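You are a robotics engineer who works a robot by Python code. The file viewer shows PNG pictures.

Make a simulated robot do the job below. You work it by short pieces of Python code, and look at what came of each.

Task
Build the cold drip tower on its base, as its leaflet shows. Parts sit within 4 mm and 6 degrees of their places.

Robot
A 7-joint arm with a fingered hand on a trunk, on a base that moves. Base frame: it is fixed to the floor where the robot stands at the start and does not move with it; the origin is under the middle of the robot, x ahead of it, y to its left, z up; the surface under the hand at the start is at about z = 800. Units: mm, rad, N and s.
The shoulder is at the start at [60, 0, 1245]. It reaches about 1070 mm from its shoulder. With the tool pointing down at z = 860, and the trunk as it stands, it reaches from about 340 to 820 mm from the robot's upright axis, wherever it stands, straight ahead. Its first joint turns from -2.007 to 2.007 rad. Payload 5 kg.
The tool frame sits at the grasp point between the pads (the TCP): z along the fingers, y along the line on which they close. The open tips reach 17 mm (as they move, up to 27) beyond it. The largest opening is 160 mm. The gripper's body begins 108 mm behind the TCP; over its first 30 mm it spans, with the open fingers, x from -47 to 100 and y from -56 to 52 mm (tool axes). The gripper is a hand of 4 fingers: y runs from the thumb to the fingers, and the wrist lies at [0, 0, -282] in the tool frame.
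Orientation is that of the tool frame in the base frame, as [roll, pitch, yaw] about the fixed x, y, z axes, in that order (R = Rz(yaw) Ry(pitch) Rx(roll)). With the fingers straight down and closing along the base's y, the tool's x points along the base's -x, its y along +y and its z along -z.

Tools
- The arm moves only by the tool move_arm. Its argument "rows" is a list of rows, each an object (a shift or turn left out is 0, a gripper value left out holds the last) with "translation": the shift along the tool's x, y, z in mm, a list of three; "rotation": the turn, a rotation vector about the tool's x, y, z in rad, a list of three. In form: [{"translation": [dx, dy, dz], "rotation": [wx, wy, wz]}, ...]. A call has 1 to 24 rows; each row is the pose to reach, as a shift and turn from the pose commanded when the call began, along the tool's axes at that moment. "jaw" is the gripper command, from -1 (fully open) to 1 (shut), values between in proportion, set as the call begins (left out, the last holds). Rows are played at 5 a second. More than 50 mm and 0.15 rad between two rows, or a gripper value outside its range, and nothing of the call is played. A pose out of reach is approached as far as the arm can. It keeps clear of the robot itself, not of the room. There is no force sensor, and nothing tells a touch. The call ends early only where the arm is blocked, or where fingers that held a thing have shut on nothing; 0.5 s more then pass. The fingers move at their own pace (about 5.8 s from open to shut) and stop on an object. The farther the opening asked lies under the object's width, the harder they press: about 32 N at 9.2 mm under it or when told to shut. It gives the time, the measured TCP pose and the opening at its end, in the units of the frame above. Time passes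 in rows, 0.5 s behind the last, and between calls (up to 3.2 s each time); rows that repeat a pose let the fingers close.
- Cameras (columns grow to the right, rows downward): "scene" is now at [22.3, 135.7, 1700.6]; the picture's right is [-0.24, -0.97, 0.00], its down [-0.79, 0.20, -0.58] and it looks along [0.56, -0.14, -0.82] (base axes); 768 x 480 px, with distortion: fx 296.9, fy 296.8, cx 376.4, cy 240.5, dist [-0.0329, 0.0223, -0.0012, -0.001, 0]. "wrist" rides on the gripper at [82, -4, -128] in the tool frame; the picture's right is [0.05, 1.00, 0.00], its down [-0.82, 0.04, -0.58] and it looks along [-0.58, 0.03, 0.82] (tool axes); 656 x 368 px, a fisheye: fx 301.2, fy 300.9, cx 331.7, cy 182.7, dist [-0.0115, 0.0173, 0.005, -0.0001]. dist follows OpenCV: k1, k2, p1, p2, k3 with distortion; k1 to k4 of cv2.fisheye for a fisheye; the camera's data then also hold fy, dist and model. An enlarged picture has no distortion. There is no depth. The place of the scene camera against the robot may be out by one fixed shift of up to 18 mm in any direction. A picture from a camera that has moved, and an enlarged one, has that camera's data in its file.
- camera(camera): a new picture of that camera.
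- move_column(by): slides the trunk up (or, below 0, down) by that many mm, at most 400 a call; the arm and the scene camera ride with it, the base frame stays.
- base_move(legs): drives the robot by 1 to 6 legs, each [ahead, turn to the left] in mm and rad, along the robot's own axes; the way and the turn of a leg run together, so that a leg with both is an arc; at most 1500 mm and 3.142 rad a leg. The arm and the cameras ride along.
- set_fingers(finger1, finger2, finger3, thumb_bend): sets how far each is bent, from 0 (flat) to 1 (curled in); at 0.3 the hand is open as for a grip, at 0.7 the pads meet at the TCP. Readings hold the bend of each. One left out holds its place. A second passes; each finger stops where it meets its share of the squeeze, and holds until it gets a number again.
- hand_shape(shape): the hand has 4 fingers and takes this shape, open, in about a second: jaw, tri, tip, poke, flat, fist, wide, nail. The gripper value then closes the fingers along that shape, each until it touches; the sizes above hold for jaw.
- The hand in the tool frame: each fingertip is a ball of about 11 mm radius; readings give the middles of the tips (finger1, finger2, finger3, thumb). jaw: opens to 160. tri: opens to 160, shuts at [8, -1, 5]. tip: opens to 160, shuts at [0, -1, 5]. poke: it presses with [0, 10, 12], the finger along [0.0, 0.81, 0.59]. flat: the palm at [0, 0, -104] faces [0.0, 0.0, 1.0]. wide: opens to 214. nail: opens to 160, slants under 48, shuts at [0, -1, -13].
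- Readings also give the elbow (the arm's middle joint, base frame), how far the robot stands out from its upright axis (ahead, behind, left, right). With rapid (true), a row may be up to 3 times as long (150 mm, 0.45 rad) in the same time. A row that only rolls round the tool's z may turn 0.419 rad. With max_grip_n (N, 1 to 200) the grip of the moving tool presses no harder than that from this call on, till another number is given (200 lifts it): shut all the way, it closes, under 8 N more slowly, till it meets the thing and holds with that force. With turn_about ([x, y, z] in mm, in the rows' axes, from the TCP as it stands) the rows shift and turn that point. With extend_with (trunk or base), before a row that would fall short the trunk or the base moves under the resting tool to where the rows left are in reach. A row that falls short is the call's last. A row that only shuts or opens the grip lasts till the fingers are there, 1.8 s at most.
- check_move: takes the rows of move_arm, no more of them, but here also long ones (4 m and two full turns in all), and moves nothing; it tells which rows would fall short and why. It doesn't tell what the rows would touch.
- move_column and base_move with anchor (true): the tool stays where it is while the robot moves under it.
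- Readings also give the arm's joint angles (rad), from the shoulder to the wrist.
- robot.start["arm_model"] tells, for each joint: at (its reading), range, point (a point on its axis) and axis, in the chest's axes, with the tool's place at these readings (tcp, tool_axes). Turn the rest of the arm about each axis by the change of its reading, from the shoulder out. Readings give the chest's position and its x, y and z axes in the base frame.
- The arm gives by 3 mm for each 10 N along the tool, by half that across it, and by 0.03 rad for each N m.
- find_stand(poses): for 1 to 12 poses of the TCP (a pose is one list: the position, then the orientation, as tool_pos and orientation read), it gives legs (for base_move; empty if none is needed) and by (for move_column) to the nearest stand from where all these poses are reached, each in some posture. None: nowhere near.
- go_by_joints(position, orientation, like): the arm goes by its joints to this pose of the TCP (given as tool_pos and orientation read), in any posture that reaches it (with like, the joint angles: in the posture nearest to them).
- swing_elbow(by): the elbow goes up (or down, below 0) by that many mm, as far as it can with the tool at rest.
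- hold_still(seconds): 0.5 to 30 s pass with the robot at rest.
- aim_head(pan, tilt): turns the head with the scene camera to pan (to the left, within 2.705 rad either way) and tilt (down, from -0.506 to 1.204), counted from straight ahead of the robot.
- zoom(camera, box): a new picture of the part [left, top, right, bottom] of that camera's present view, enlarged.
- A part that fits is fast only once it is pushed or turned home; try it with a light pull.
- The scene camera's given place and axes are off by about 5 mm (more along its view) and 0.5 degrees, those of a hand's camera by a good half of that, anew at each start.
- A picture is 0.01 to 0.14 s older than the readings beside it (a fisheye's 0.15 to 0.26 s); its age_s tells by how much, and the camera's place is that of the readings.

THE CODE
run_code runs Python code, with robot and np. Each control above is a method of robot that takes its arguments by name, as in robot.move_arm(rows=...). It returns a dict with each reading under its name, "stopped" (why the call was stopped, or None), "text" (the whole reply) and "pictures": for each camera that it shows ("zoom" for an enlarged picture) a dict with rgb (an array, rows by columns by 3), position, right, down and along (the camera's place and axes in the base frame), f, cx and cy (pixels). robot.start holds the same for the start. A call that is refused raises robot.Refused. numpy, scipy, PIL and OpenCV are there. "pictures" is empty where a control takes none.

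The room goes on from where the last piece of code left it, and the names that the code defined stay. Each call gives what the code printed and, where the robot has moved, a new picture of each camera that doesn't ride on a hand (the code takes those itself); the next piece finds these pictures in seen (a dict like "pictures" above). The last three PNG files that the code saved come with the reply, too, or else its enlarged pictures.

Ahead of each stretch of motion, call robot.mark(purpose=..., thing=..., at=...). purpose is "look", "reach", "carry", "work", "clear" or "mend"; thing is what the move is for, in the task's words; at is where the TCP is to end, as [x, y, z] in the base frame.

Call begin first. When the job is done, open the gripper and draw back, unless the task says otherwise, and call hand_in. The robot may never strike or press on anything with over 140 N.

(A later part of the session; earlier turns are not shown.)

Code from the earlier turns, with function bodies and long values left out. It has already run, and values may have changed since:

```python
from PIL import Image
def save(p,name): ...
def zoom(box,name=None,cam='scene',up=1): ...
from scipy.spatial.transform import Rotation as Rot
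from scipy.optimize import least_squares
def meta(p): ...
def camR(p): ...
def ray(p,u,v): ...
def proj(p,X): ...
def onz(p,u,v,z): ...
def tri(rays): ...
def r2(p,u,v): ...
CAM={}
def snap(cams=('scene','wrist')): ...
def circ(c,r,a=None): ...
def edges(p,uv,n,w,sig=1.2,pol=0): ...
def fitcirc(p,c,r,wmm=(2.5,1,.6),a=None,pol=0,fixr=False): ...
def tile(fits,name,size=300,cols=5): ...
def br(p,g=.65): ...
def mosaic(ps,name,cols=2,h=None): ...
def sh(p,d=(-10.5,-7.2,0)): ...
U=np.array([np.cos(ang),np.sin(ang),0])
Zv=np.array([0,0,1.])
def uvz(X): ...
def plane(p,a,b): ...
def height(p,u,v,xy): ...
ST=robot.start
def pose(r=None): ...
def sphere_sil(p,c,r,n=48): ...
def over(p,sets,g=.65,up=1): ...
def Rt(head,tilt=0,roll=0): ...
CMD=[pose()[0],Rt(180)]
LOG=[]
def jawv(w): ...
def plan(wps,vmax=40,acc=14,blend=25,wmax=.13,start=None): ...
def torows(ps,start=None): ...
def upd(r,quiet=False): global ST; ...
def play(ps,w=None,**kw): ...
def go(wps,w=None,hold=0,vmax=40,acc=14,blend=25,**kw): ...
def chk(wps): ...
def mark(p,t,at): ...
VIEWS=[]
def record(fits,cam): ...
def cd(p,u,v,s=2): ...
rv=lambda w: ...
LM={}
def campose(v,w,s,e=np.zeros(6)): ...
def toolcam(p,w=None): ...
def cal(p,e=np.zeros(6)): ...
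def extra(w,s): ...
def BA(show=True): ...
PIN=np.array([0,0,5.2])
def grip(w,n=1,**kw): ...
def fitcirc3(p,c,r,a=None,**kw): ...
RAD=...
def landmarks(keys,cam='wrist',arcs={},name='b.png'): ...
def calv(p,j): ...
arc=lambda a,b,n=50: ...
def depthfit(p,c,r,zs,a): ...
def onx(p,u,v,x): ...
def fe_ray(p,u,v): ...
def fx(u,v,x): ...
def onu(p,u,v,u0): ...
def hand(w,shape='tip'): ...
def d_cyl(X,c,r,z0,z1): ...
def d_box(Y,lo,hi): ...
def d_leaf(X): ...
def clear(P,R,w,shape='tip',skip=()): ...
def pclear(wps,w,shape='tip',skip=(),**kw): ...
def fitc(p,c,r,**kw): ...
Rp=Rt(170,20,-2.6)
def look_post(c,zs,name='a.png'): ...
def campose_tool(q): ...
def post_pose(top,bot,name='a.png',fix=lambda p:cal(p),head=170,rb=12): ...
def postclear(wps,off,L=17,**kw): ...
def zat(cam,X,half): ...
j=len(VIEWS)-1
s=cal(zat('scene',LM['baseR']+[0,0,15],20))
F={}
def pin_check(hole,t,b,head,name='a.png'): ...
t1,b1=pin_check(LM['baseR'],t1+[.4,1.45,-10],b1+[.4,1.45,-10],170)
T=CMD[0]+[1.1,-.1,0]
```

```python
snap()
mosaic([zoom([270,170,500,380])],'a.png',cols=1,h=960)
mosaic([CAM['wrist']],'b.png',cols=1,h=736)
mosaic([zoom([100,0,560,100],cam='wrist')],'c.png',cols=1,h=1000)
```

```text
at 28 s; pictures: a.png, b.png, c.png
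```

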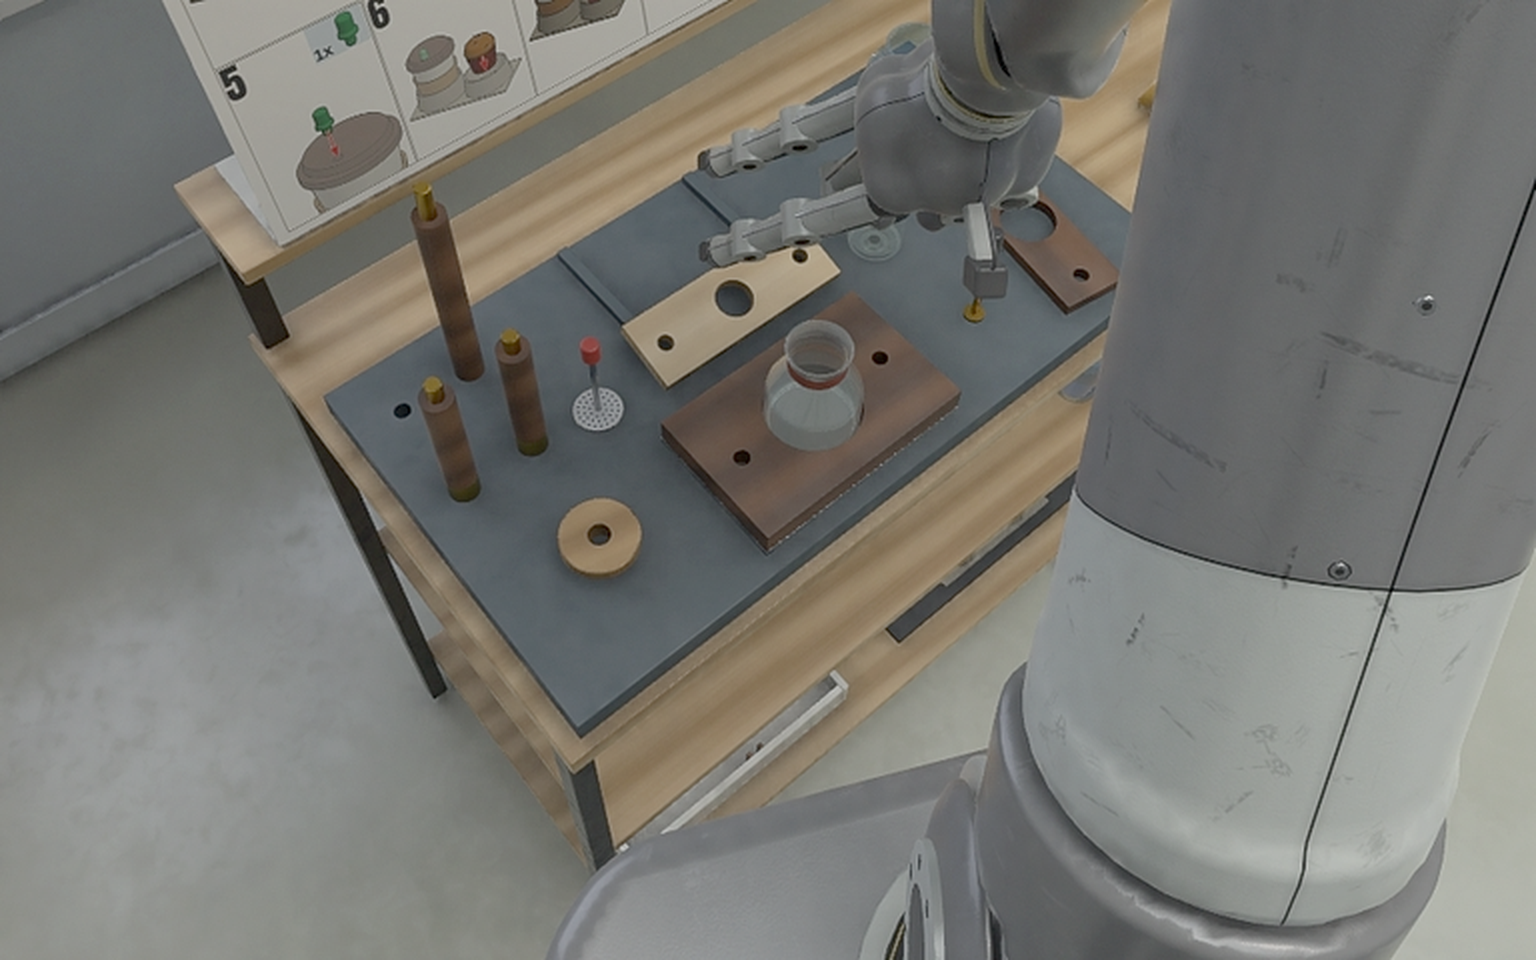

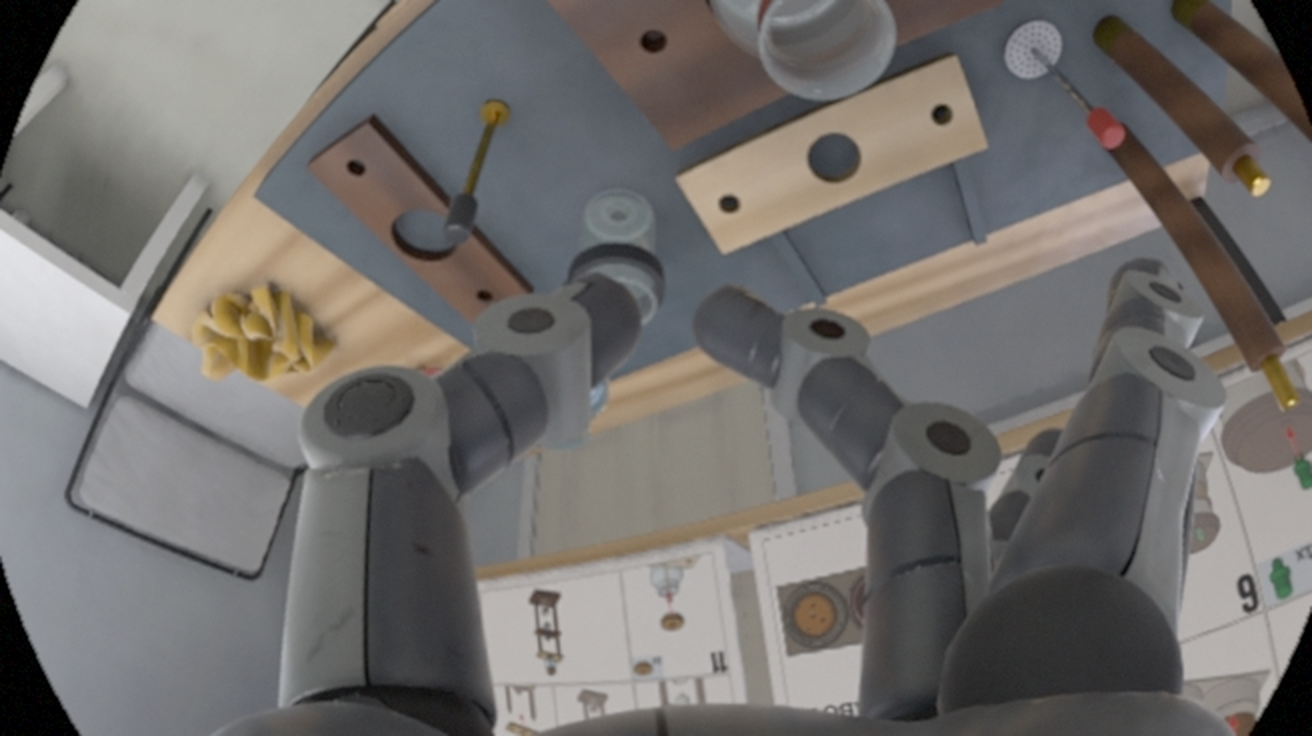

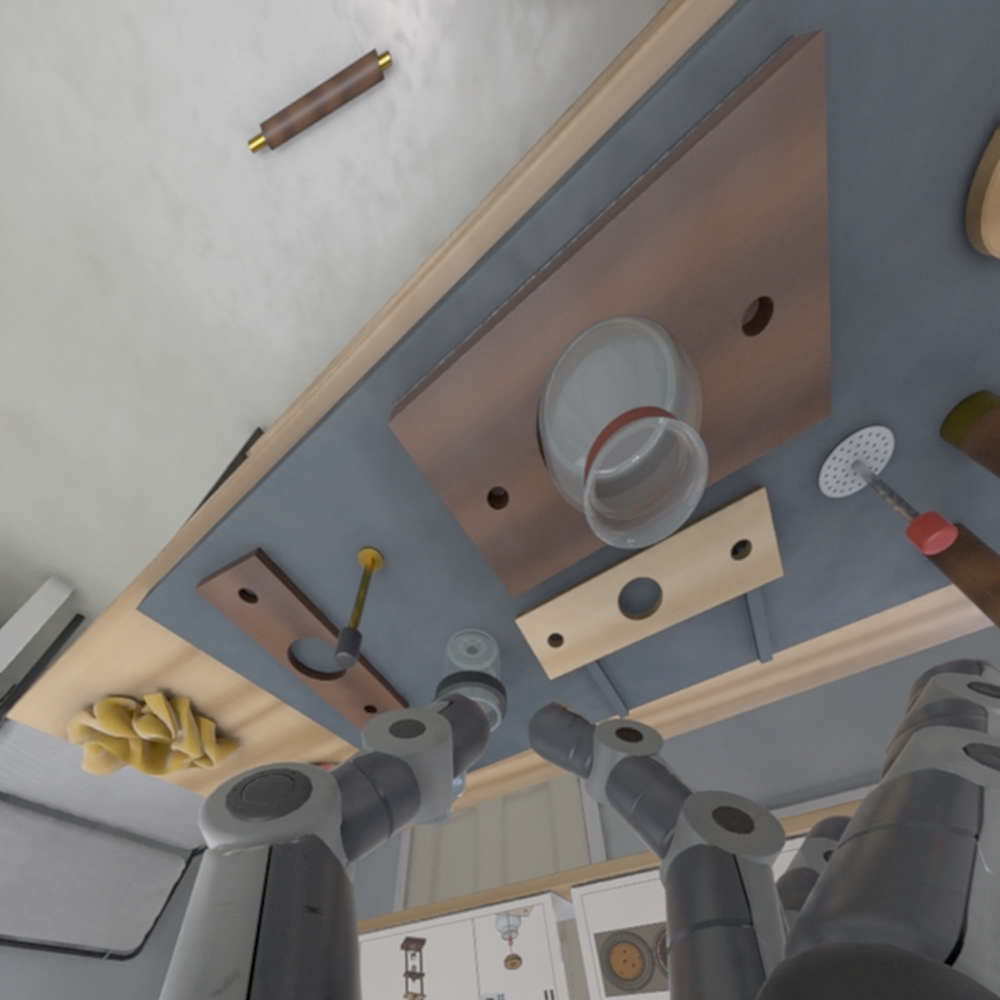

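```python
wq=cal(zoom([100,0,560,100],cam='wrist')); k=656/1000
e1=onz(wq,391*k,56*k,12); e2=onz(wq,250*k,147*k,12); print(e1,e2,np.linalg.norm(e1-e2),uvz(e1),uvz(e2))
sq=cal(zoom([270,170,500,380]))
for nm,(u,v,z) in {'table near-left corner':(583,762,800),'foam corner':(583,722,823),'leg foot far left':(440,697,0),'table edge':(1075,372,800)}.items(): X=onz(sq,u/2,v/2,z); print(nm,X,uvz(X))
print('table right corner',uvz(onz(wq,8*k,715*k,800)),'edge',uvz(onz(wq,400*k,272*k,800)))
wide=cal(zoom([20,0,640,60],cam='wrist')); print(wide['f'],wide['cx'],wide['cy'])
mosaic([wide],'a.png',cols=1,h=1100)
mosaic([CAM['scene']],'b.png',cols=1,h=960)
for l in LOG: print(l[0],l[3]-l[1],np.array(l[8]))
print(ST['stands out'],ST['elbow'])
```

```text
[ 345.52 -218.77   12.  ] [ 386.12 -445.08   12.  ] 229.91943177715925 [ 219.19 -345.26   12.  ] [ 159.37 -567.26   12.  ]
table near-left corner [305.26 157.05 800.  ] [343.09  11.83 800.  ]
foam corner [323.54 151.63 823.  ] [357.31  -0.87 823.  ]
leg foot far left [691.61 333.23   0.  ] [767.68   6.38   0.  ]
table edge [ 511.81 -282.8   800.  ] [ 342.27 -474.1   800.  ]
table right corner [ 344.52 -898.16  800.  ] edge [ 338.58 -329.29  800.  ]
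152.9 327.8 327.8
0.9 [0. 0. 0.] [ 0.36  0.43 -0.05  1.78 -0.27  1.09 -2.29]
3.4 [ 0.97  0.56 -0.04] [ 0.26  0.64  0.22  1.83 -0.05  0.48 -2.3 ]
5.1 [ 0.58  0.45 -1.34] [ 0.25  0.83  0.22  1.72 -0.02  0.41 -2.3 ]
6.8 [ 0.48  0.55 -1.74] [ 0.25  0.83  0.22  1.72 -0.02  0.41 -2.3 ]
9.7 [-0.82 -0.39 -1.14] [ 0.69  0.52  0.45  2.32  0.09  0.16 -2.48]
11.3 [-0.92  0.61 -0.24] [ 0.67  0.59  0.42  2.32  0.09  0.08 -2.46]
12.8 [-0.62  0.51 -0.34] [ 0.67  0.59  0.42  2.32  0.09  0.08 -2.46]
16.0 [0.71 0.6  1.47] [-0.51  0.38  0.07  2.02 -0.82  0.56 -0.34]
17.7 [-0.44  1.26 -0.78] [-0.41  0.54  0.12  1.97 -0.75  0.48 -0.46]
18.8 [-0.14  1.06 -0.88] [-0.41  0.54  0.12  1.97 -0.75  0.48 -0.46]
23.4 [ 0.4   0.13 -1.45] [ 0.27  0.23 -0.04  2.28  0.21  0.36 -2.05]
24.5 [-1.3   0.68 -0.75] [ 0.28  0.25 -0.02  2.28  0.23  0.33 -2.05]
26.4 [-1.8   1.68  0.65] [ 0.31  0.29  0.02  2.29  0.28  0.27 -2.07]
[592.0, 302.0, 345.0, 345.0] [205.4, -46.2, 1605.7]
at 28 s; pictures: a.png, b.png
```

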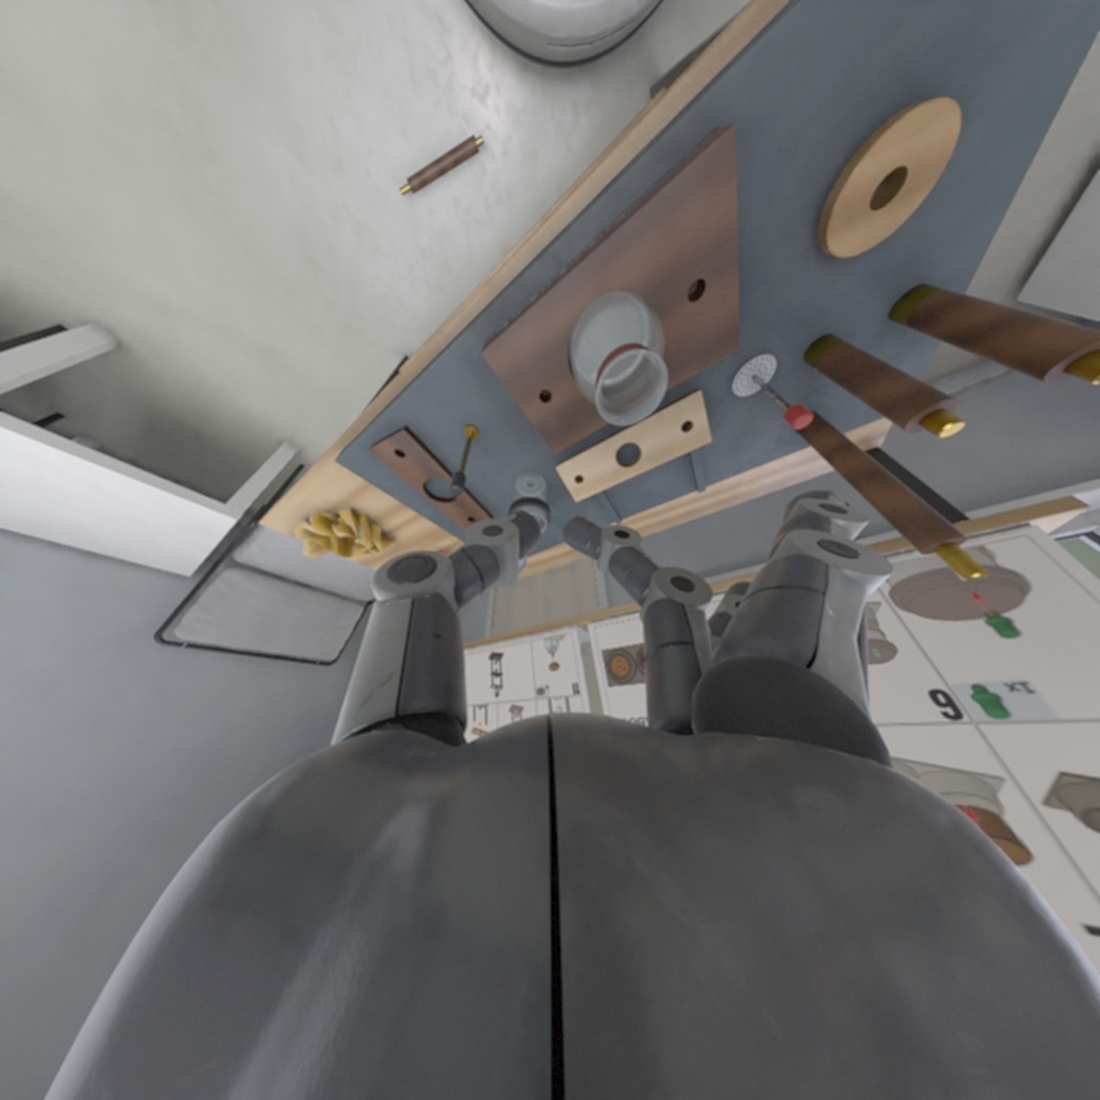

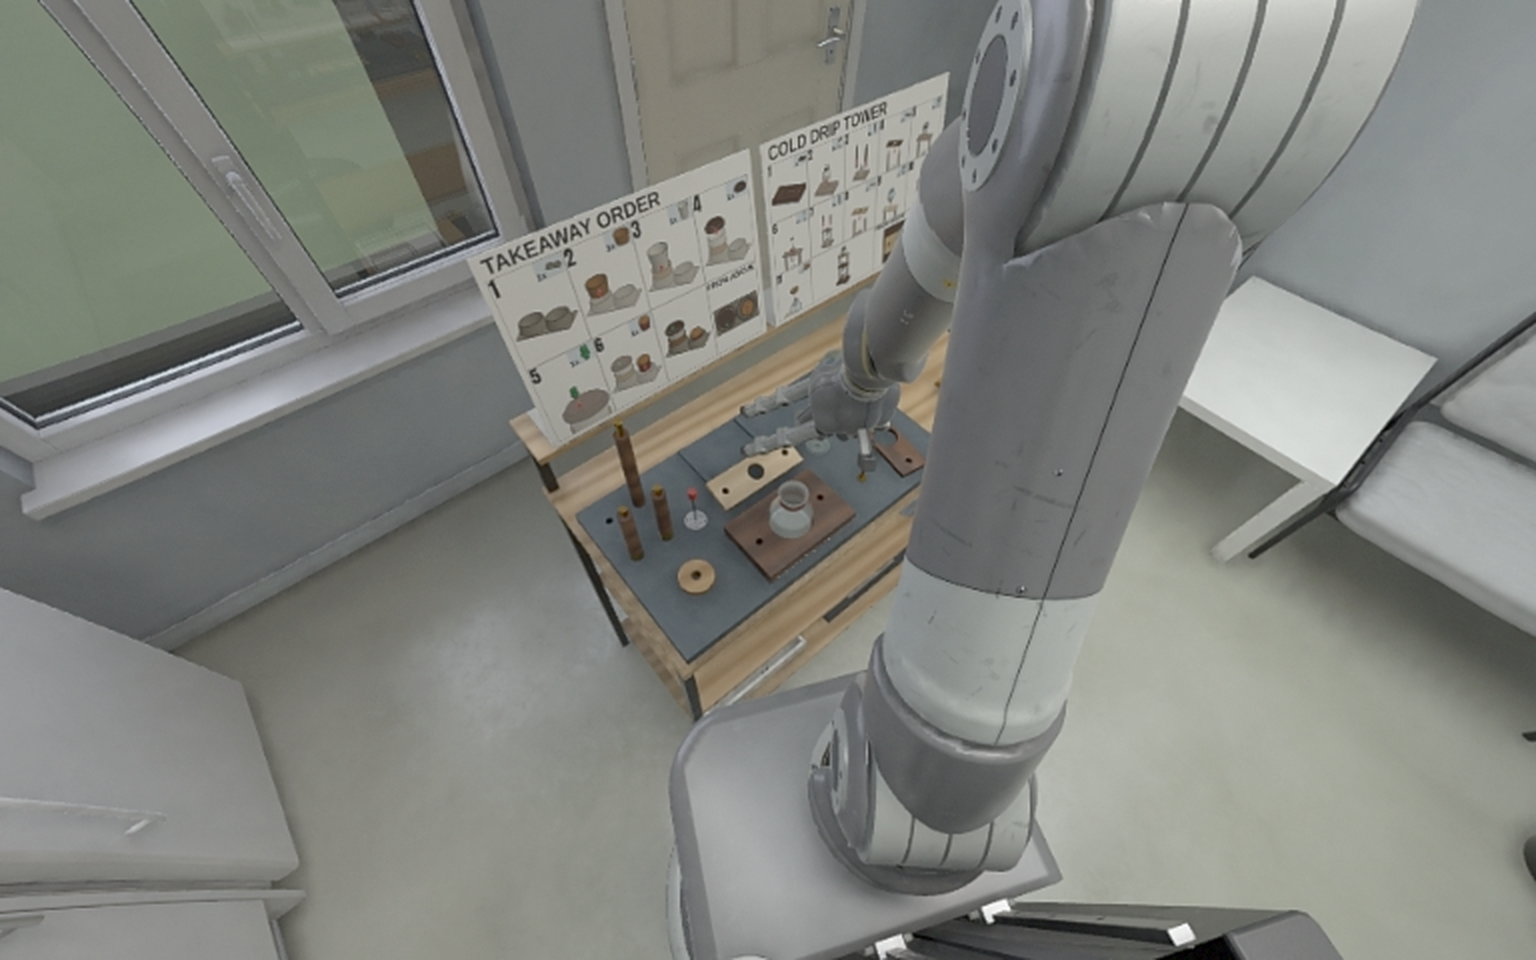

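```python
AM=robot.start['arm_model']; Q0=np.array(AM['at']); AP=np.array(AM['point']); AA=np.array(AM['axis']); AA/=np.linalg.norm(AA,axis=1)[:,None]; QR=np.array(AM['range'])
def fk(q,chest=None):
    chest=np.array(ST['chest position'] if chest is None else chest); R=np.eye(3); t=np.zeros(3); pts=[]; axs=[]
    Rs=Rot.from_rotvec(AA*(np.array(q)-Q0)[:,None]).as_matrix()
    for i in range(7):
        pts.append(R@AP[i]+t+chest); axs.append(R@AA[i]); t=t+R@(AP[i]-Rs[i]@AP[i]); R=R@Rs[i]
    return R@np.array(AM['tcp'])+t+chest, R@np.array(AM['tool_axes']).T, np.array(pts),np.array(axs)
def ik(P,R,q0,chest=None,wq=.5):
    def res(q):
        p,r,_,_=fk(q,chest); return np.r_[p-P,Rot.from_matrix(r@R.T).as_rotvec()*300,(q-q0)*wq]
    f=least_squares(res,np.clip(q0,QR[:,0]+.06,QR[:,1]-.06),bounds=(QR[:,0]+.05,QR[:,1]-.05),max_nfev=150); return f.x,np.abs(f.fun[:6]).max()
print(fk(ST['joint angles'])[0],ST['tool_pos'])
def Rs_(h): 
    z=np.array([np.cos(np.radians(h)),np.sin(np.radians(h)),0]); return np.c_[Zv,np.cross(z,Zv),z]
low=[.9,-.2,400]
ax=(e2-e1)/np.linalg.norm(e2-e1); Gf=e1+ax*(16+140)+[0,0,5]; hf=np.degrees(np.arctan2(ax[1],ax[0])); print(Gf,hf)
for q5,q6,q7 in ((-.1,.45,2),(2.8,-.45,-1.2),(-2.8,-.45,-1.2),(1.2,.45,-2.8),(-1.2,.45,-2.8)):
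    q,e=ik(Gf,Rt(hf),np.array([.85,.8,0,2.1,q5,q6,q7]),low); print('floor',q,round(e,1),fk(q,low)[2][3])
for h in (25,45,60,75,90,115,-30,-65):
    for q5,q6,q7 in ((2.2,-1.8,-1),(-2.2,-1.8,-1),(1,1.8,2),(-1,1.8,2),(0,-1.8,1),(-2.2,1.8,2),(2.2,1.8,0)):
        q,e=ik(LM['baseR']+[0,0,150],Rs_(h),np.array([.8 if h>0 else -.3,.6,0,2.1,q5,q6,q7])); 
        if e<1: print(h,q,fk(q)[2][3],fk(q)[2][5])
uv=proj(CAM['wrist'],(e1+e2)/2); print(uv)
im=Image.fromarray(wq['rgb']).crop((150,20,270,110)).resize((960,720),Image.LANCZOS); im.save('a.png')
```

```text
[ 531.74 -118.74 1027.18] [530.7, -117.2, 1027.7]
[ 373.07 -372.32   17.  ] -79.82950892055244
floor [ 0.87  0.78 -0.    1.97 -0.11  0.45  1.98] 0.0 [ 253.97 -229.81  647.42]
floor [ 1.09  0.8   0.25  1.97  2.81 -0.49 -0.55] 0.0 [ 210.2  -265.16  642.35]
floor [ 0.77  0.78 -0.12  1.97 -2.81 -0.46 -1.11] 0.0 [ 272.97 -213.57  646.39]
floor [ 1.29  0.84  0.5   2.15 -1.57  0.45 -2.95] 41.3 [ 164.66 -294.99  631.45]
floor [ 1.29  0.84  0.5   2.15 -1.57  0.45 -2.95] 41.3 [ 164.65 -295.    631.44]
25 [ 1.88  1.6   0.86  2.26  1.08  0.6  -1.88] [ -29.09 -376.52 1208.66] [ 277.32 -238.97 1000.59]
25 [ 0.91  1.08  0.07  2.26 -0.7  -1.9   1.98] [ 282.96 -283.07 1393.18] [ 277.32 -238.97 1000.6 ]
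25 [ 1.9   1.63  0.88  2.26 -1.81 -0.56  1.58] [ -36.85 -373.48 1198.86] [ 277.32 -238.97 1000.6 ]
25 [ 1.13  1.11  0.26  2.26  1.25  1.65 -2.31] [ 225.74 -324.4  1382.87] [ 277.32 -238.97 1000.58]
45 [ 1.6   1.38  0.76  2.01  0.6   1.03 -1.51] [  75.   -385.89 1291.88] [ 333.43 -319.11 1000.58]
45 [ 0.8   1.09 -0.07  2.01 -0.95 -2.    2.28] [ 311.14 -259.92 1390.6 ] [ 333.43 -319.11 1000.59]
45 [ 1.69  1.47  0.85  2.01 -2.19 -0.92  2.28] [  42.51 -388.23 1258.85] [ 333.43 -319.11 1000.6 ]
45 [ 1.16  1.13  0.3   2.01  0.85  1.56 -1.94] [ 216.99 -330.7  1377.95] [ 333.43 -319.11 1000.58]
60 [ 1.4   1.32  0.66  1.79  0.35  1.37 -1.44] [ 148.12 -373.2  1311.47] [ 391.77 -363.88 1000.58]
60 [ 0.73  1.14 -0.11  1.79 -1.06 -2.14  2.5 ] [ 330.55 -249.12 1373.67] [ 391.76 -363.88 1000.59]
60 [ 1.12  1.17  0.33  1.79  0.54  1.67 -1.76] [ 233.89 -328.59 1361.03] [ 391.77 -363.88 1000.58]
75 [ 0.69  1.2  -0.11  1.56 -1.14 -2.31  2.72] [ 346.42 -242.95 1348.51] [ 459.7  -392.03 1000.59]
75 [ 1.05  1.25  0.36  1.56  0.23  1.87 -1.68] [ 259.83 -322.12 1334.14] [ 459.7  -392.03 1000.58]
90 [ 1.36  1.74  1.17  1.31 -2.6  -1.91 -2.95] [ 175.69 -362.58 1165.48] [ 532.61 -401.64 1000.59]
90 [ 0.72  1.29  0.03  1.31 -1.28 -2.44  2.95] [ 347.98 -252.34 1316.39] [ 532.6  -401.63 1000.59]
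90 [ 0.98  1.34  0.42  1.31 -0.1   2.14 -1.68] [ 289.12 -310.3  1298.03] [ 532.61 -401.64 1000.58]
-30 [-0.41  1.18 -0.23  2.46  1.59 -2.17  2.83] [ 405.13  140.88 1358.59] [ 288.7    20.94 1000.59]
-30 [-1.54  1.91 -0.8   2.46 -2.28  0.72 -0.47] [  98.62  355.01 1092.06] [ 288.69   20.93 1000.58]
-30 [1.09 1.65 0.73 2.46 1.36 2.81 2.36] [ 261.01 -327.53 1184.73] [ 288.69   20.93 1000.59]
-30 [-1.38  1.75 -0.76  2.46  1.34 -0.95  2.95] [ 158.31  363.43 1148.26] [ 288.7    20.96 1000.59]
-30 [-0.52  1.2  -0.3   2.46  1.57 -2.05  2.83] [ 392.31  174.57 1349.54] [ 288.7    20.94 1000.59]
-30 [-0.1   1.14 -0.    2.46  2.81  2.52 -2.29] [ 427.35   35.9  1370.25] [ 288.69   20.93 1000.58]
-65 [-0.91  1.21 -0.52  2.12  2.16 -1.26  1.93] [ 304.72  284.28 1349.98] [ 413.61  135.38 1000.6 ]
-65 [-1.67  2.14 -1.17  2.12 -2.28 -0.66  0.16] [  64.64  319.18 1024.04] [ 413.6   135.37 1000.59]
-65 [-1.71  2.23 -1.2   2.12  0.64  0.74  2.83] [ 54.53 300.18 999.  ] [ 413.61  135.38 1000.59]
-65 [-1.68  2.15 -1.18  2.12  0.53  0.67  2.95] [  63.73  317.67 1021.87] [ 413.62  135.38 1000.59]
-65 [-0.55  1.09 -0.17  2.12  2.11 -1.7   2.15] [ 372.52  181.55 1390.83] [ 413.61  135.38 1000.6 ]
-65 [-1.42  1.69 -0.98  2.12  2.81 -0.59  1.14] [ 151.11  371.88 1177.42] [ 413.6   135.37 1000.6 ]
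[[ 249.12 -109.9 ]]
at 28 s; pictures: a.png
```

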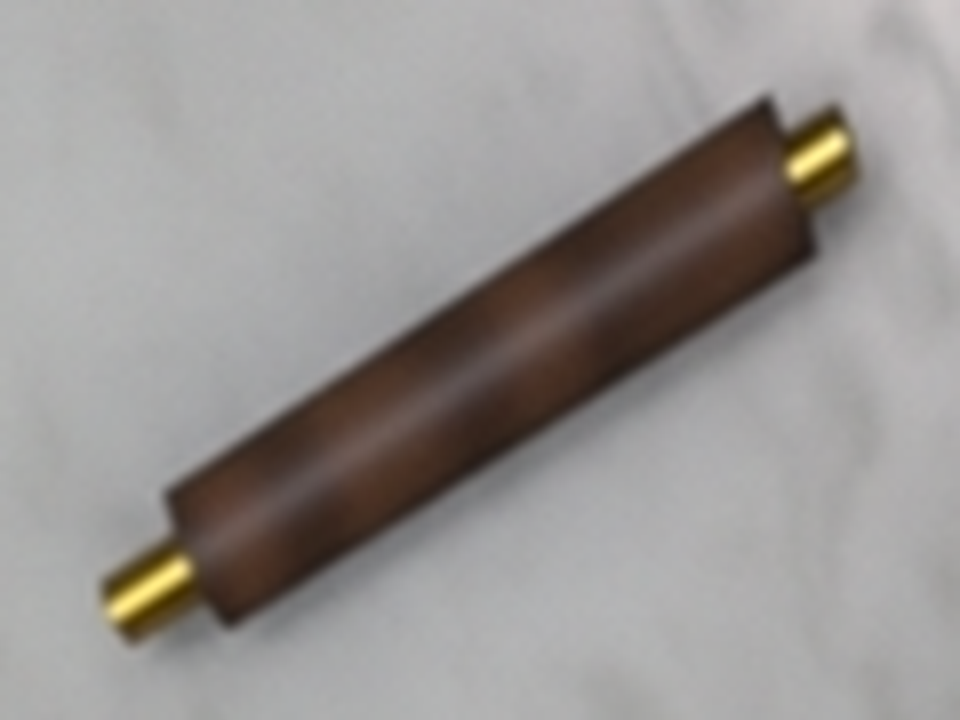

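```python
def eul(R): return Rot.from_matrix(R).as_euler('xyz').tolist()
def gojoints(P,R,like):
    r=robot.go_by_joints(position=[float(a) for a in P],orientation=eul(R),like=[float(a) for a in like]); CMD[0],CMD[1]=np.array(P,float),R; upd(r)
    if r['stopped']: print(r['text']); CMD[0],CMD[1]=pose(r); raise RuntimeError
def column(by):
    r=robot.move_column(by=by); CMD[0]=CMD[0]+[0,0,by]; upd(r)
    if r['stopped']: print(r['text']); CMD[0],CMD[1]=pose(r); raise RuntimeError
Rf=Rt(hf); Pa=np.r_[Gf[:2],1040]
qa,e=ik(Pa,Rf,np.array([.87,.35,0,2.1,-.1,.8,2.])); print(qa,e)
q0=np.array(ST['joint angles']); print([clear(*fk(q0+(qa-q0)*t)[:2],160,'jaw') for t in np.linspace(0,1,9)])
mark('mend','long post',Gf)
upd(robot.hand_shape(shape='jaw'))
gojoints(Pa,Rf,qa)
print(ST['elbow'],uvz(ST['elbow']))
```

```text
[ 0.87  0.41 -0.    1.99 -0.22  0.86  1.86] 0.00025442556551753093
[(73.1, 'carafe'), (92.8, 'carafe'), (116.0, 'valve'), (106.8, 'valve'), (121.6, 'valve'), (140.6, 'carafe'), (134.8, 'valve'), (142.3, 'valve'), (188.7, 'valve')]
t 28.6 stop None P [ 531.  -117.5 1027.7] err [ 0.3 -0.3  0. ] rot(deg) [0. 0. 0.] grip 160.0 
   tips [[29.9, 91.9, 5.6], [-0.2, 88.0, 8.1], [-30.2, 92.3, 6.8], [-0.8, -87.0, 7.3]] q [0.309, 0.295, 0.016, 2.29, 0.279, 0.265, -2.07] chest [0.9, -0.2, 1246.1]
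t 35.2 stop None P [ 373.9 -373.1 1039.6] err [ 0.83 -0.78 -0.4 ] rot(deg) [ 0.04 -0.2   0.13] grip 159.5 
   tips [[30.2, 91.7, 6.2], [-0.1, 90.2, 5.9], [-29.3, 91.8, 5.6], [-0.8, -93.2, 4.3]] q [0.822, 0.412, -0.061, 1.986, -0.187, 0.866, 1.827] chest [0.9, -0.5, 1245.6]
[188.0, -142.6, 1582.4] [ 109.21 -209.17 1582.4 ]
at 35 s; pictures: scene
```

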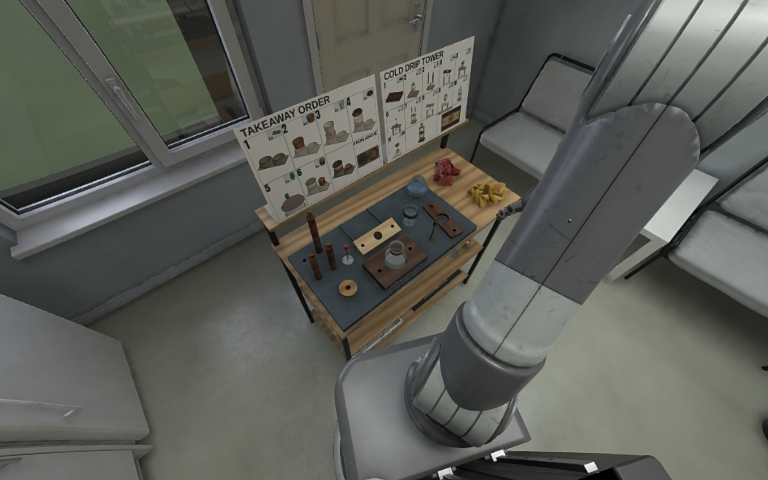

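```python
snap(); q=cal(zoom([180,0,480,100],cam='wrist'))
mosaic([over(q,[np.linspace(e1,e2,10)]),CAM['wrist']],'a.png')
H=hand(160,'jaw'); X=CMD[0]+H[:,:3]@CMD[1].T; print('max u of hand',(X@U+H[:,3]).max())
sc=cal(CAM['scene']); print('chest corner',uvz(onz(sc,355,356,1140)),uvz(onz(sc,425,338,1140)))
```

```text
max u of hand 281.3990412718359
chest corner [ 202.98   57.7  1140.  ] [ 145.18  -62.29 1140.  ]
at 35 s; pictures: a.png
```

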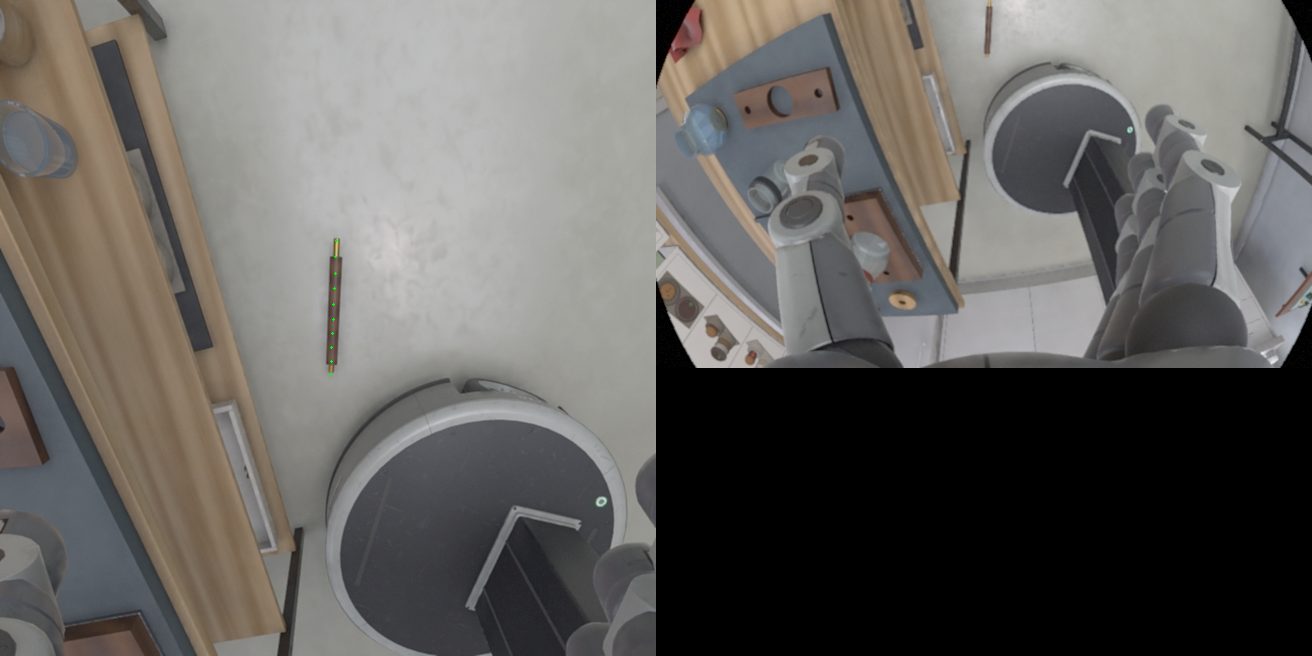

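```python
column(-400); column(-400)
chk([(np.r_[Gf[:2],17],Rf)])
go([(np.r_[Gf[:2],62],Rf)],w=44,vmax=14,acc=6)
snap(); qf=cal(zoom([220,0,444,368],cam='wrist'))
mosaic([over(qf,[np.linspace(e1,e2,10)],up=1.5)],'a.png',cols=1)
```

```text
t 40.5 stop None P [ 373.3 -372.2  641.2] err [0.23 0.12 1.2 ] rot(deg) [ 0.04 -0.2   0.13] grip 159.5 
   tips [[30.2, 91.7, 6.2], [-0.1, 90.2, 5.9], [-29.3, 91.8, 5.6], [-0.8, -93.2, 4.3]] q [0.829, 0.408, -0.051, 1.988, -0.192, 0.867, 1.833] chest [1.3, 1.3, 844.3]
t 45.9 stop None P [ 374.  -372.8  240.5] err [ 0.93 -0.48  0.5 ] rot(deg) [ 0.04 -0.2   0.13] grip 159.5 
   tips [[30.2, 91.7, 6.2], [-0.1, 90.2, 5.9], [-29.3, 91.8, 5.6], [-0.8, -93.2, 4.3]] q [0.826, 0.412, -0.056, 1.986, -0.188, 0.864, 1.831] chest [0.6, 0.1, 445.5]
every row is in reach
fingertips at the last pose, as now bent (base frame): [[289.0, -418.0, 11.0], [284.0, -388.0, 10.0], [278.0, -359.0, 11.0], [465.0, -356.0, 13.0]]
t 49.2 stop None P [ 372.5 -371.7   61.3] err [-0.57  0.62 -0.7 ] rot(deg) [ 0.15 -0.18  0.13] grip 44.5 
   tips [[29.9, 32.8, 6.1], [0.0, 32.4, 6.5], [-29.9, 31.9, 6.2], [0.9, -35.3, 4.3]] q [0.852, 0.78, -0.026, 1.972, -0.056, 0.45, 1.923] chest [-0.4, 0.1, 444.4]
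at 49 s; pictures: scene, a.png
```

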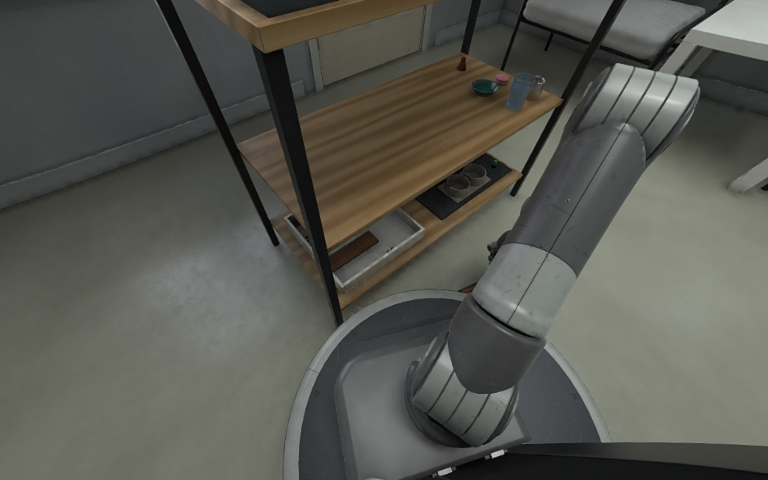

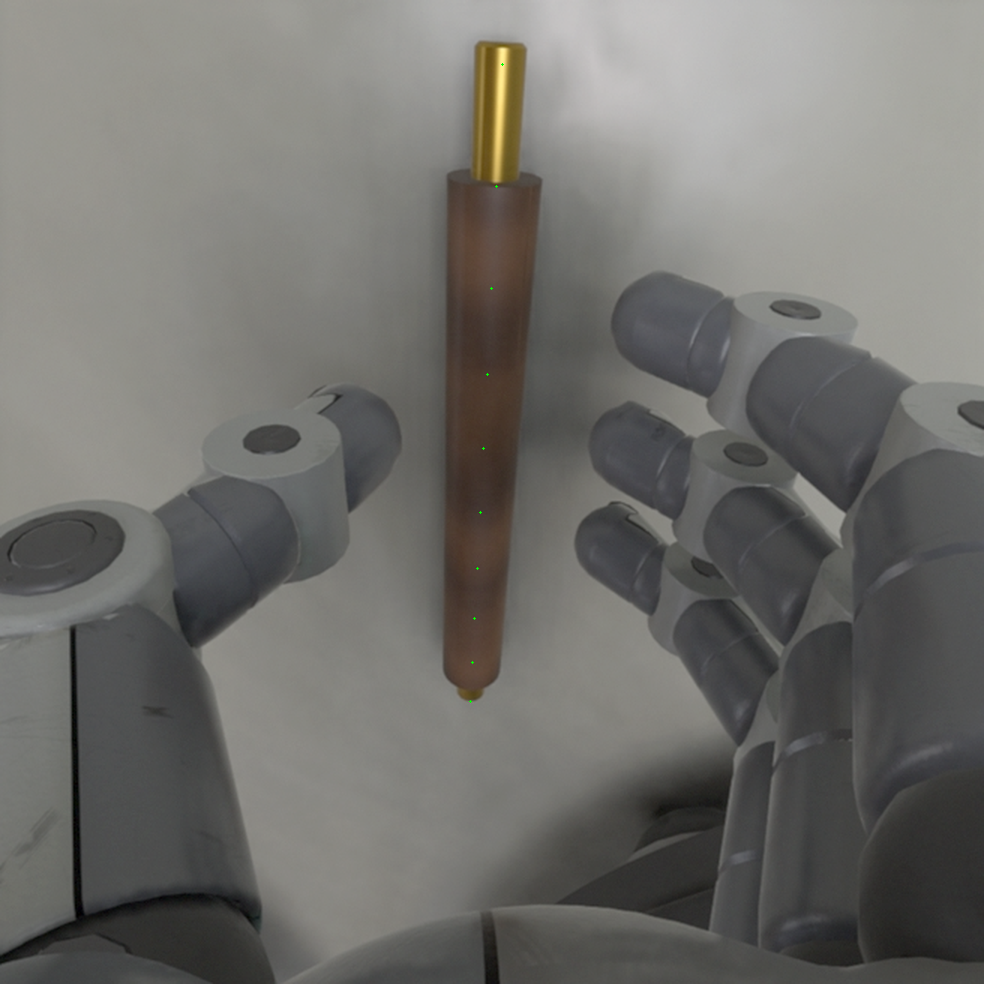

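```python
def cyl_sil(p,a,b,r,ts):
    d=(b-a)/np.linalg.norm(b-a); out=[]
    for t in ts:
        c=a+(b-a)*t; v=p['position']-c; v-=d*(v@d); L=np.linalg.norm(v); v/=L; n=np.cross(d,v); cs=r/L; sn=np.sqrt(1-cs*cs)
        out.append([c+r*(cs*v+sn*n),c+r*(cs*v-sn*n)])
    return np.array(out)
def fitcyl(views,a,b,r,wmm=(2.5,1,.5),prior=.01):
    a0,b0=np.array(a,float),np.array(b,float); a,b=a0.copy(),b0.copy()
    for w in wmm:
        O=[];D=[]
        for p,ts in views:
            S=cyl_sil(p,a,b,r,ts); S2=cyl_sil(p,a,b,r,np.array(ts)+.001)
            for sd in (0,1):
                uv=proj(p,S[:,sd]); t=proj(p,S2[:,sd])-uv; n=np.c_[t[:,1],-t[:,0]]; n/=np.linalg.norm(n,axis=1)[:,None]
                sc=np.linalg.norm(proj(p,S[:,0])-proj(p,S[:,1]),axis=1).mean()/2/r
                E,g,ok=edges(p,uv,n,max(w*sc,2))
                for e in E[ok]: o,d=ray(p,*e); O.append(o); D.append(d)
        O=np.array(O);D=np.array(D)
        def res(x):
            n=np.cross(D,x[3:]-x[:3]); n/=np.linalg.norm(n,axis=1)[:,None]
            return np.r_[np.abs(((O-x[:3])*n).sum(1))-r,(x-np.r_[a0,b0])*prior]
        f=least_squares(res,np.r_[a,b],loss='cauchy',f_scale=max(.08,w/6)); a,b=f.x[:3],f.x[3:]
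    return a,b,np.median(np.abs(f.fun[:-6]))
ta=onz(qf,495/1.5,181/1.5,12); tb=ta-ax*186
a,b,e=fitcyl([(qf,np.linspace(.03,.9,60))],ta,tb,12); print(ta,a,b,e,np.degrees(np.arctan2(*(a-b)[[1,0]])),campose_tool(qf)[0])
mosaic([over(qf,[cyl_sil(qf,a,b,12,np.linspace(0,1,30)).reshape(-1,3)]),zoom([280,190,430,295])],'a.png')
```

```text
[ 382.16 -421.04   12.  ] [ 382.48 -421.06    5.51] [ 349.45 -238.01    2.11] 0.00562671333888165 -79.77170097131773 [ 371.63 -373.29   61.65]
at 49 s; pictures: a.png
```

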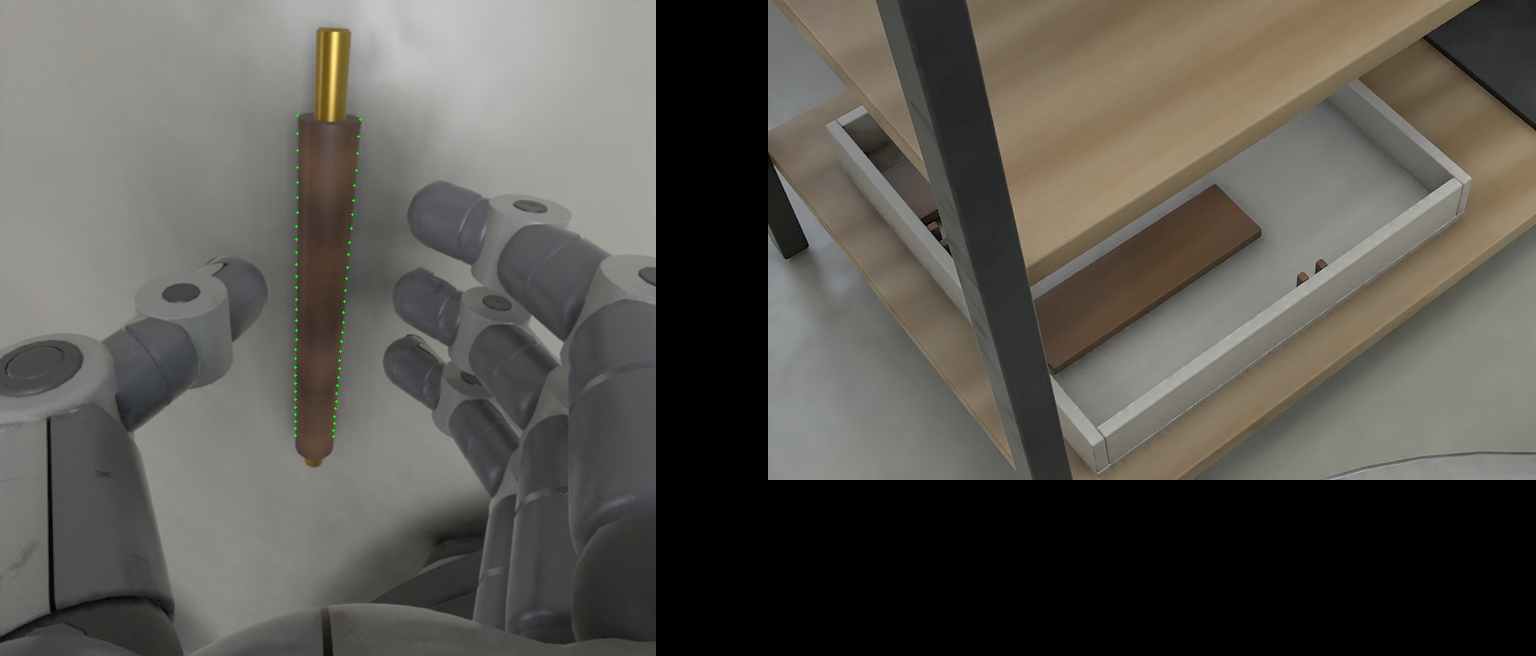

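```python
qa_=cal(zat('wrist',ta+ax*10,28)); qb_=cal(zat('wrist',tb,25))
def ring(c,d,r,n=60):
    d=d/np.linalg.norm(d); a=np.cross(d,[.01,.02,1.] if abs(d[2])<.9 else [0,1,0]); a/=np.linalg.norm(a); b=np.cross(d,a); t=np.linspace(0,2*np.pi,n,endpoint=False); return c+r*(np.outer(np.cos(t),a)+np.outer(np.sin(t),b))
sets=[ring(ta,ax,12),ring(ta+ax*28,ax,5),ring(tb,ax,12),ring(tb-ax*15.5,ax,6)]
mosaic([over(qa_,sets),over(qb_,sets)],'a.png')
print(fitcyl([(qa_,np.linspace(.02,.1,30)),(qb_,np.linspace(.85,.97,30))],ta,tb,12))
```

```text
(array([ 382.25, -421.03,    8.14]), array([ 349.26, -237.98,    7.81]), np.float64(0.013261166159038495))
at 49 s; pictures: a.png
```

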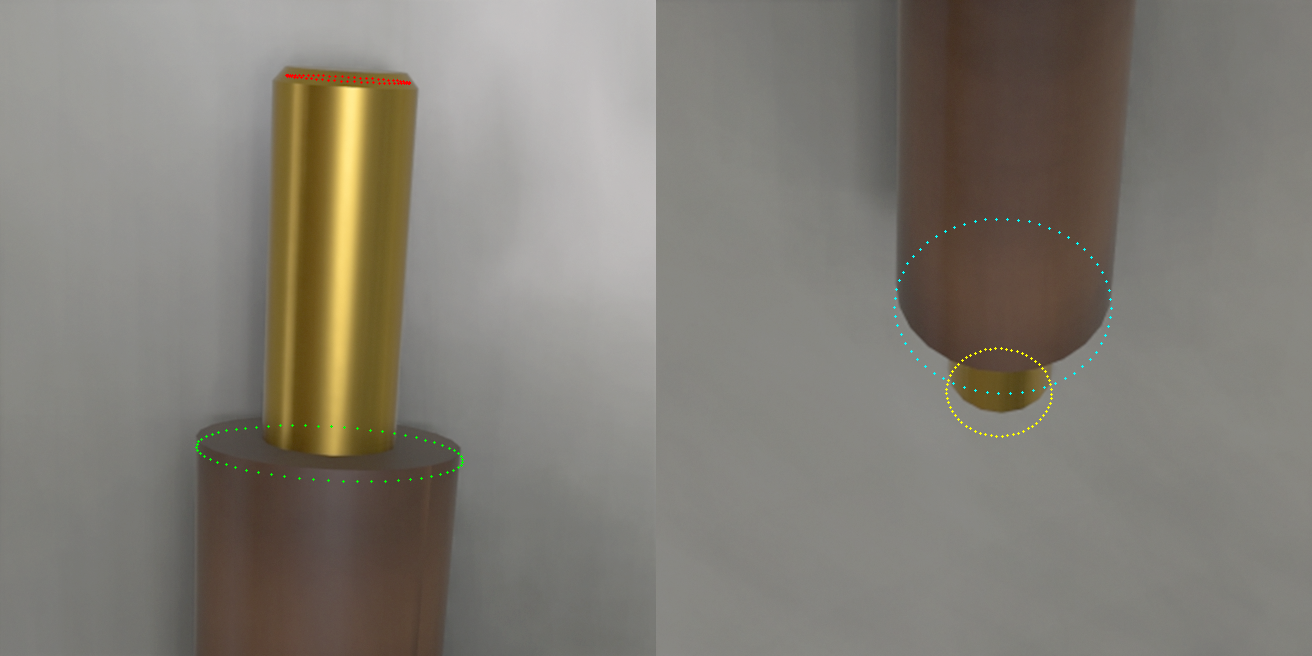

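```python
Pt,_=campose_tool(qf); d=ta-ax*47-Pt; print(d)
T=np.r_[CMD[0][:2]+d[:2],14.8]
mark('mend','long post',T)
go([(T,Rf)],w=36,vmax=12,acc=4)
def post_in_hand(xt=47,name='a.png',ts1=np.linspace(.02,.07,25)):
    snap(); P,R=pose(); a0=np.array([xt,0,5.]); b0=a0-[186,0,0]
    v1=toolcam(zat('wrist',P+R@a0,28)); v2=toolcam(zat('wrist',P+R@b0,25)); v3=toolcam(zat('wrist',P+R@PIN,50))
    a,b,e=fitcyl([(v1,ts1),(v2,np.linspace(.82,.97,30))],a0,b0,11.95); print('axis in tool',a,b,e)
    dd=(a-b)/np.linalg.norm(a-b); sets=[ring(a,dd,12),ring(b,dd,12)]
    mosaic([over(v1,sets),over(v2,sets),v3],name,cols=3,h=520); return a,b,v1,v2
a,b,v1,v2=post_in_hand()
```

```text
[  2.23  -1.49 -49.65]
t 51.1 stop None P [ 375.5 -373.5   18.3] err [0.2  0.31 3.5 ] rot(deg) [-0.02  0.09  0.07] grip 36.4 
   tips [[29.4, 28.3, 5.6], [-0.2, 29.4, 5.4], [-30.5, 28.5, 6.6], [1.0, -30.1, 4.1]] q [0.845, 0.887, -0.031, 1.927, -0.021, 0.382, 1.932] chest [-0.5, 0.3, 444.6]
axis in tool [46.99  0.31  6.53] [-139.     -0.07    5.42] 0.014230783688994109
at 51 s; pictures: scene, a.png
```

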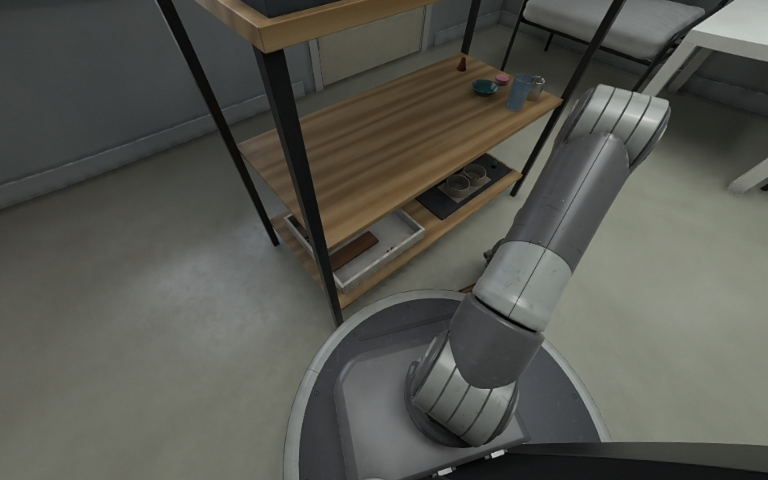

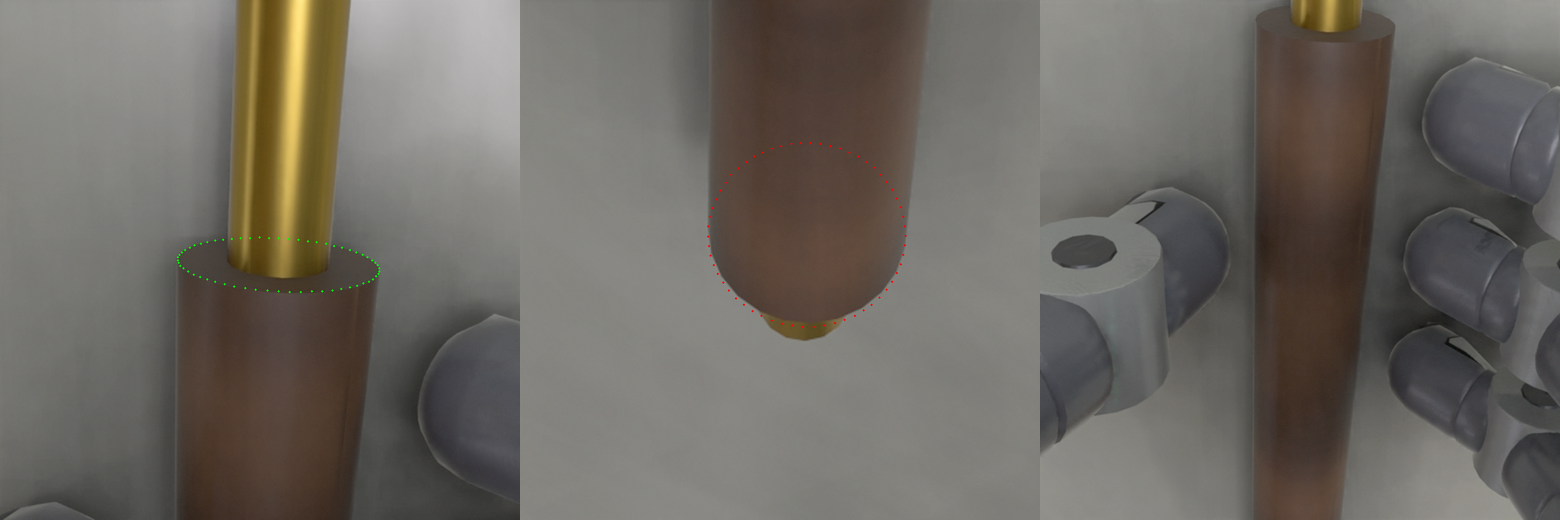

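```python
play([(np.r_[CMD[0][:2],16.8],Rf)],w=15,max_grip_n=25)
if ST['grip_width']>24: grip(15)
a,b,v1,v2=post_in_hand()
```

```text
t 51.8 stop None P [ 374.6 -374.3   16.9] err [-0.7  -0.49  0.1 ] rot(deg) [ 0.01 -0.03  0.07] grip 26.3 
   tips [[29.8, 20.7, 5.7], [0.1, 21.0, 5.1], [-30.1, 22.5, 4.9], [0.2, -19.7, 2.0]] q [0.846, 0.888, -0.03, 1.925, -0.021, 0.38, 1.93] chest [-0.4, 0.2, 444.3]
t 52.1 stop None P [ 374.5 -374.3   17.2] err [-0.8  -0.49  0.4 ] rot(deg) [-0.02  0.09  0.07] grip 24.9 
   tips [[29.8, 20.7, 5.7], [0.1, 21.0, 5.1], [-30.2, 20.6, 4.8], [0.2, -19.7, 2.0]] q [0.843, 0.888, -0.031, 1.925, -0.021, 0.38, 1.932] chest [-0.4, 0.2, 444.5]
axis in tool [46.99  2.32  6.33] [-139.01    1.77    5.25] 0.028370147749400942
at 52 s; pictures: scene, a.png
```

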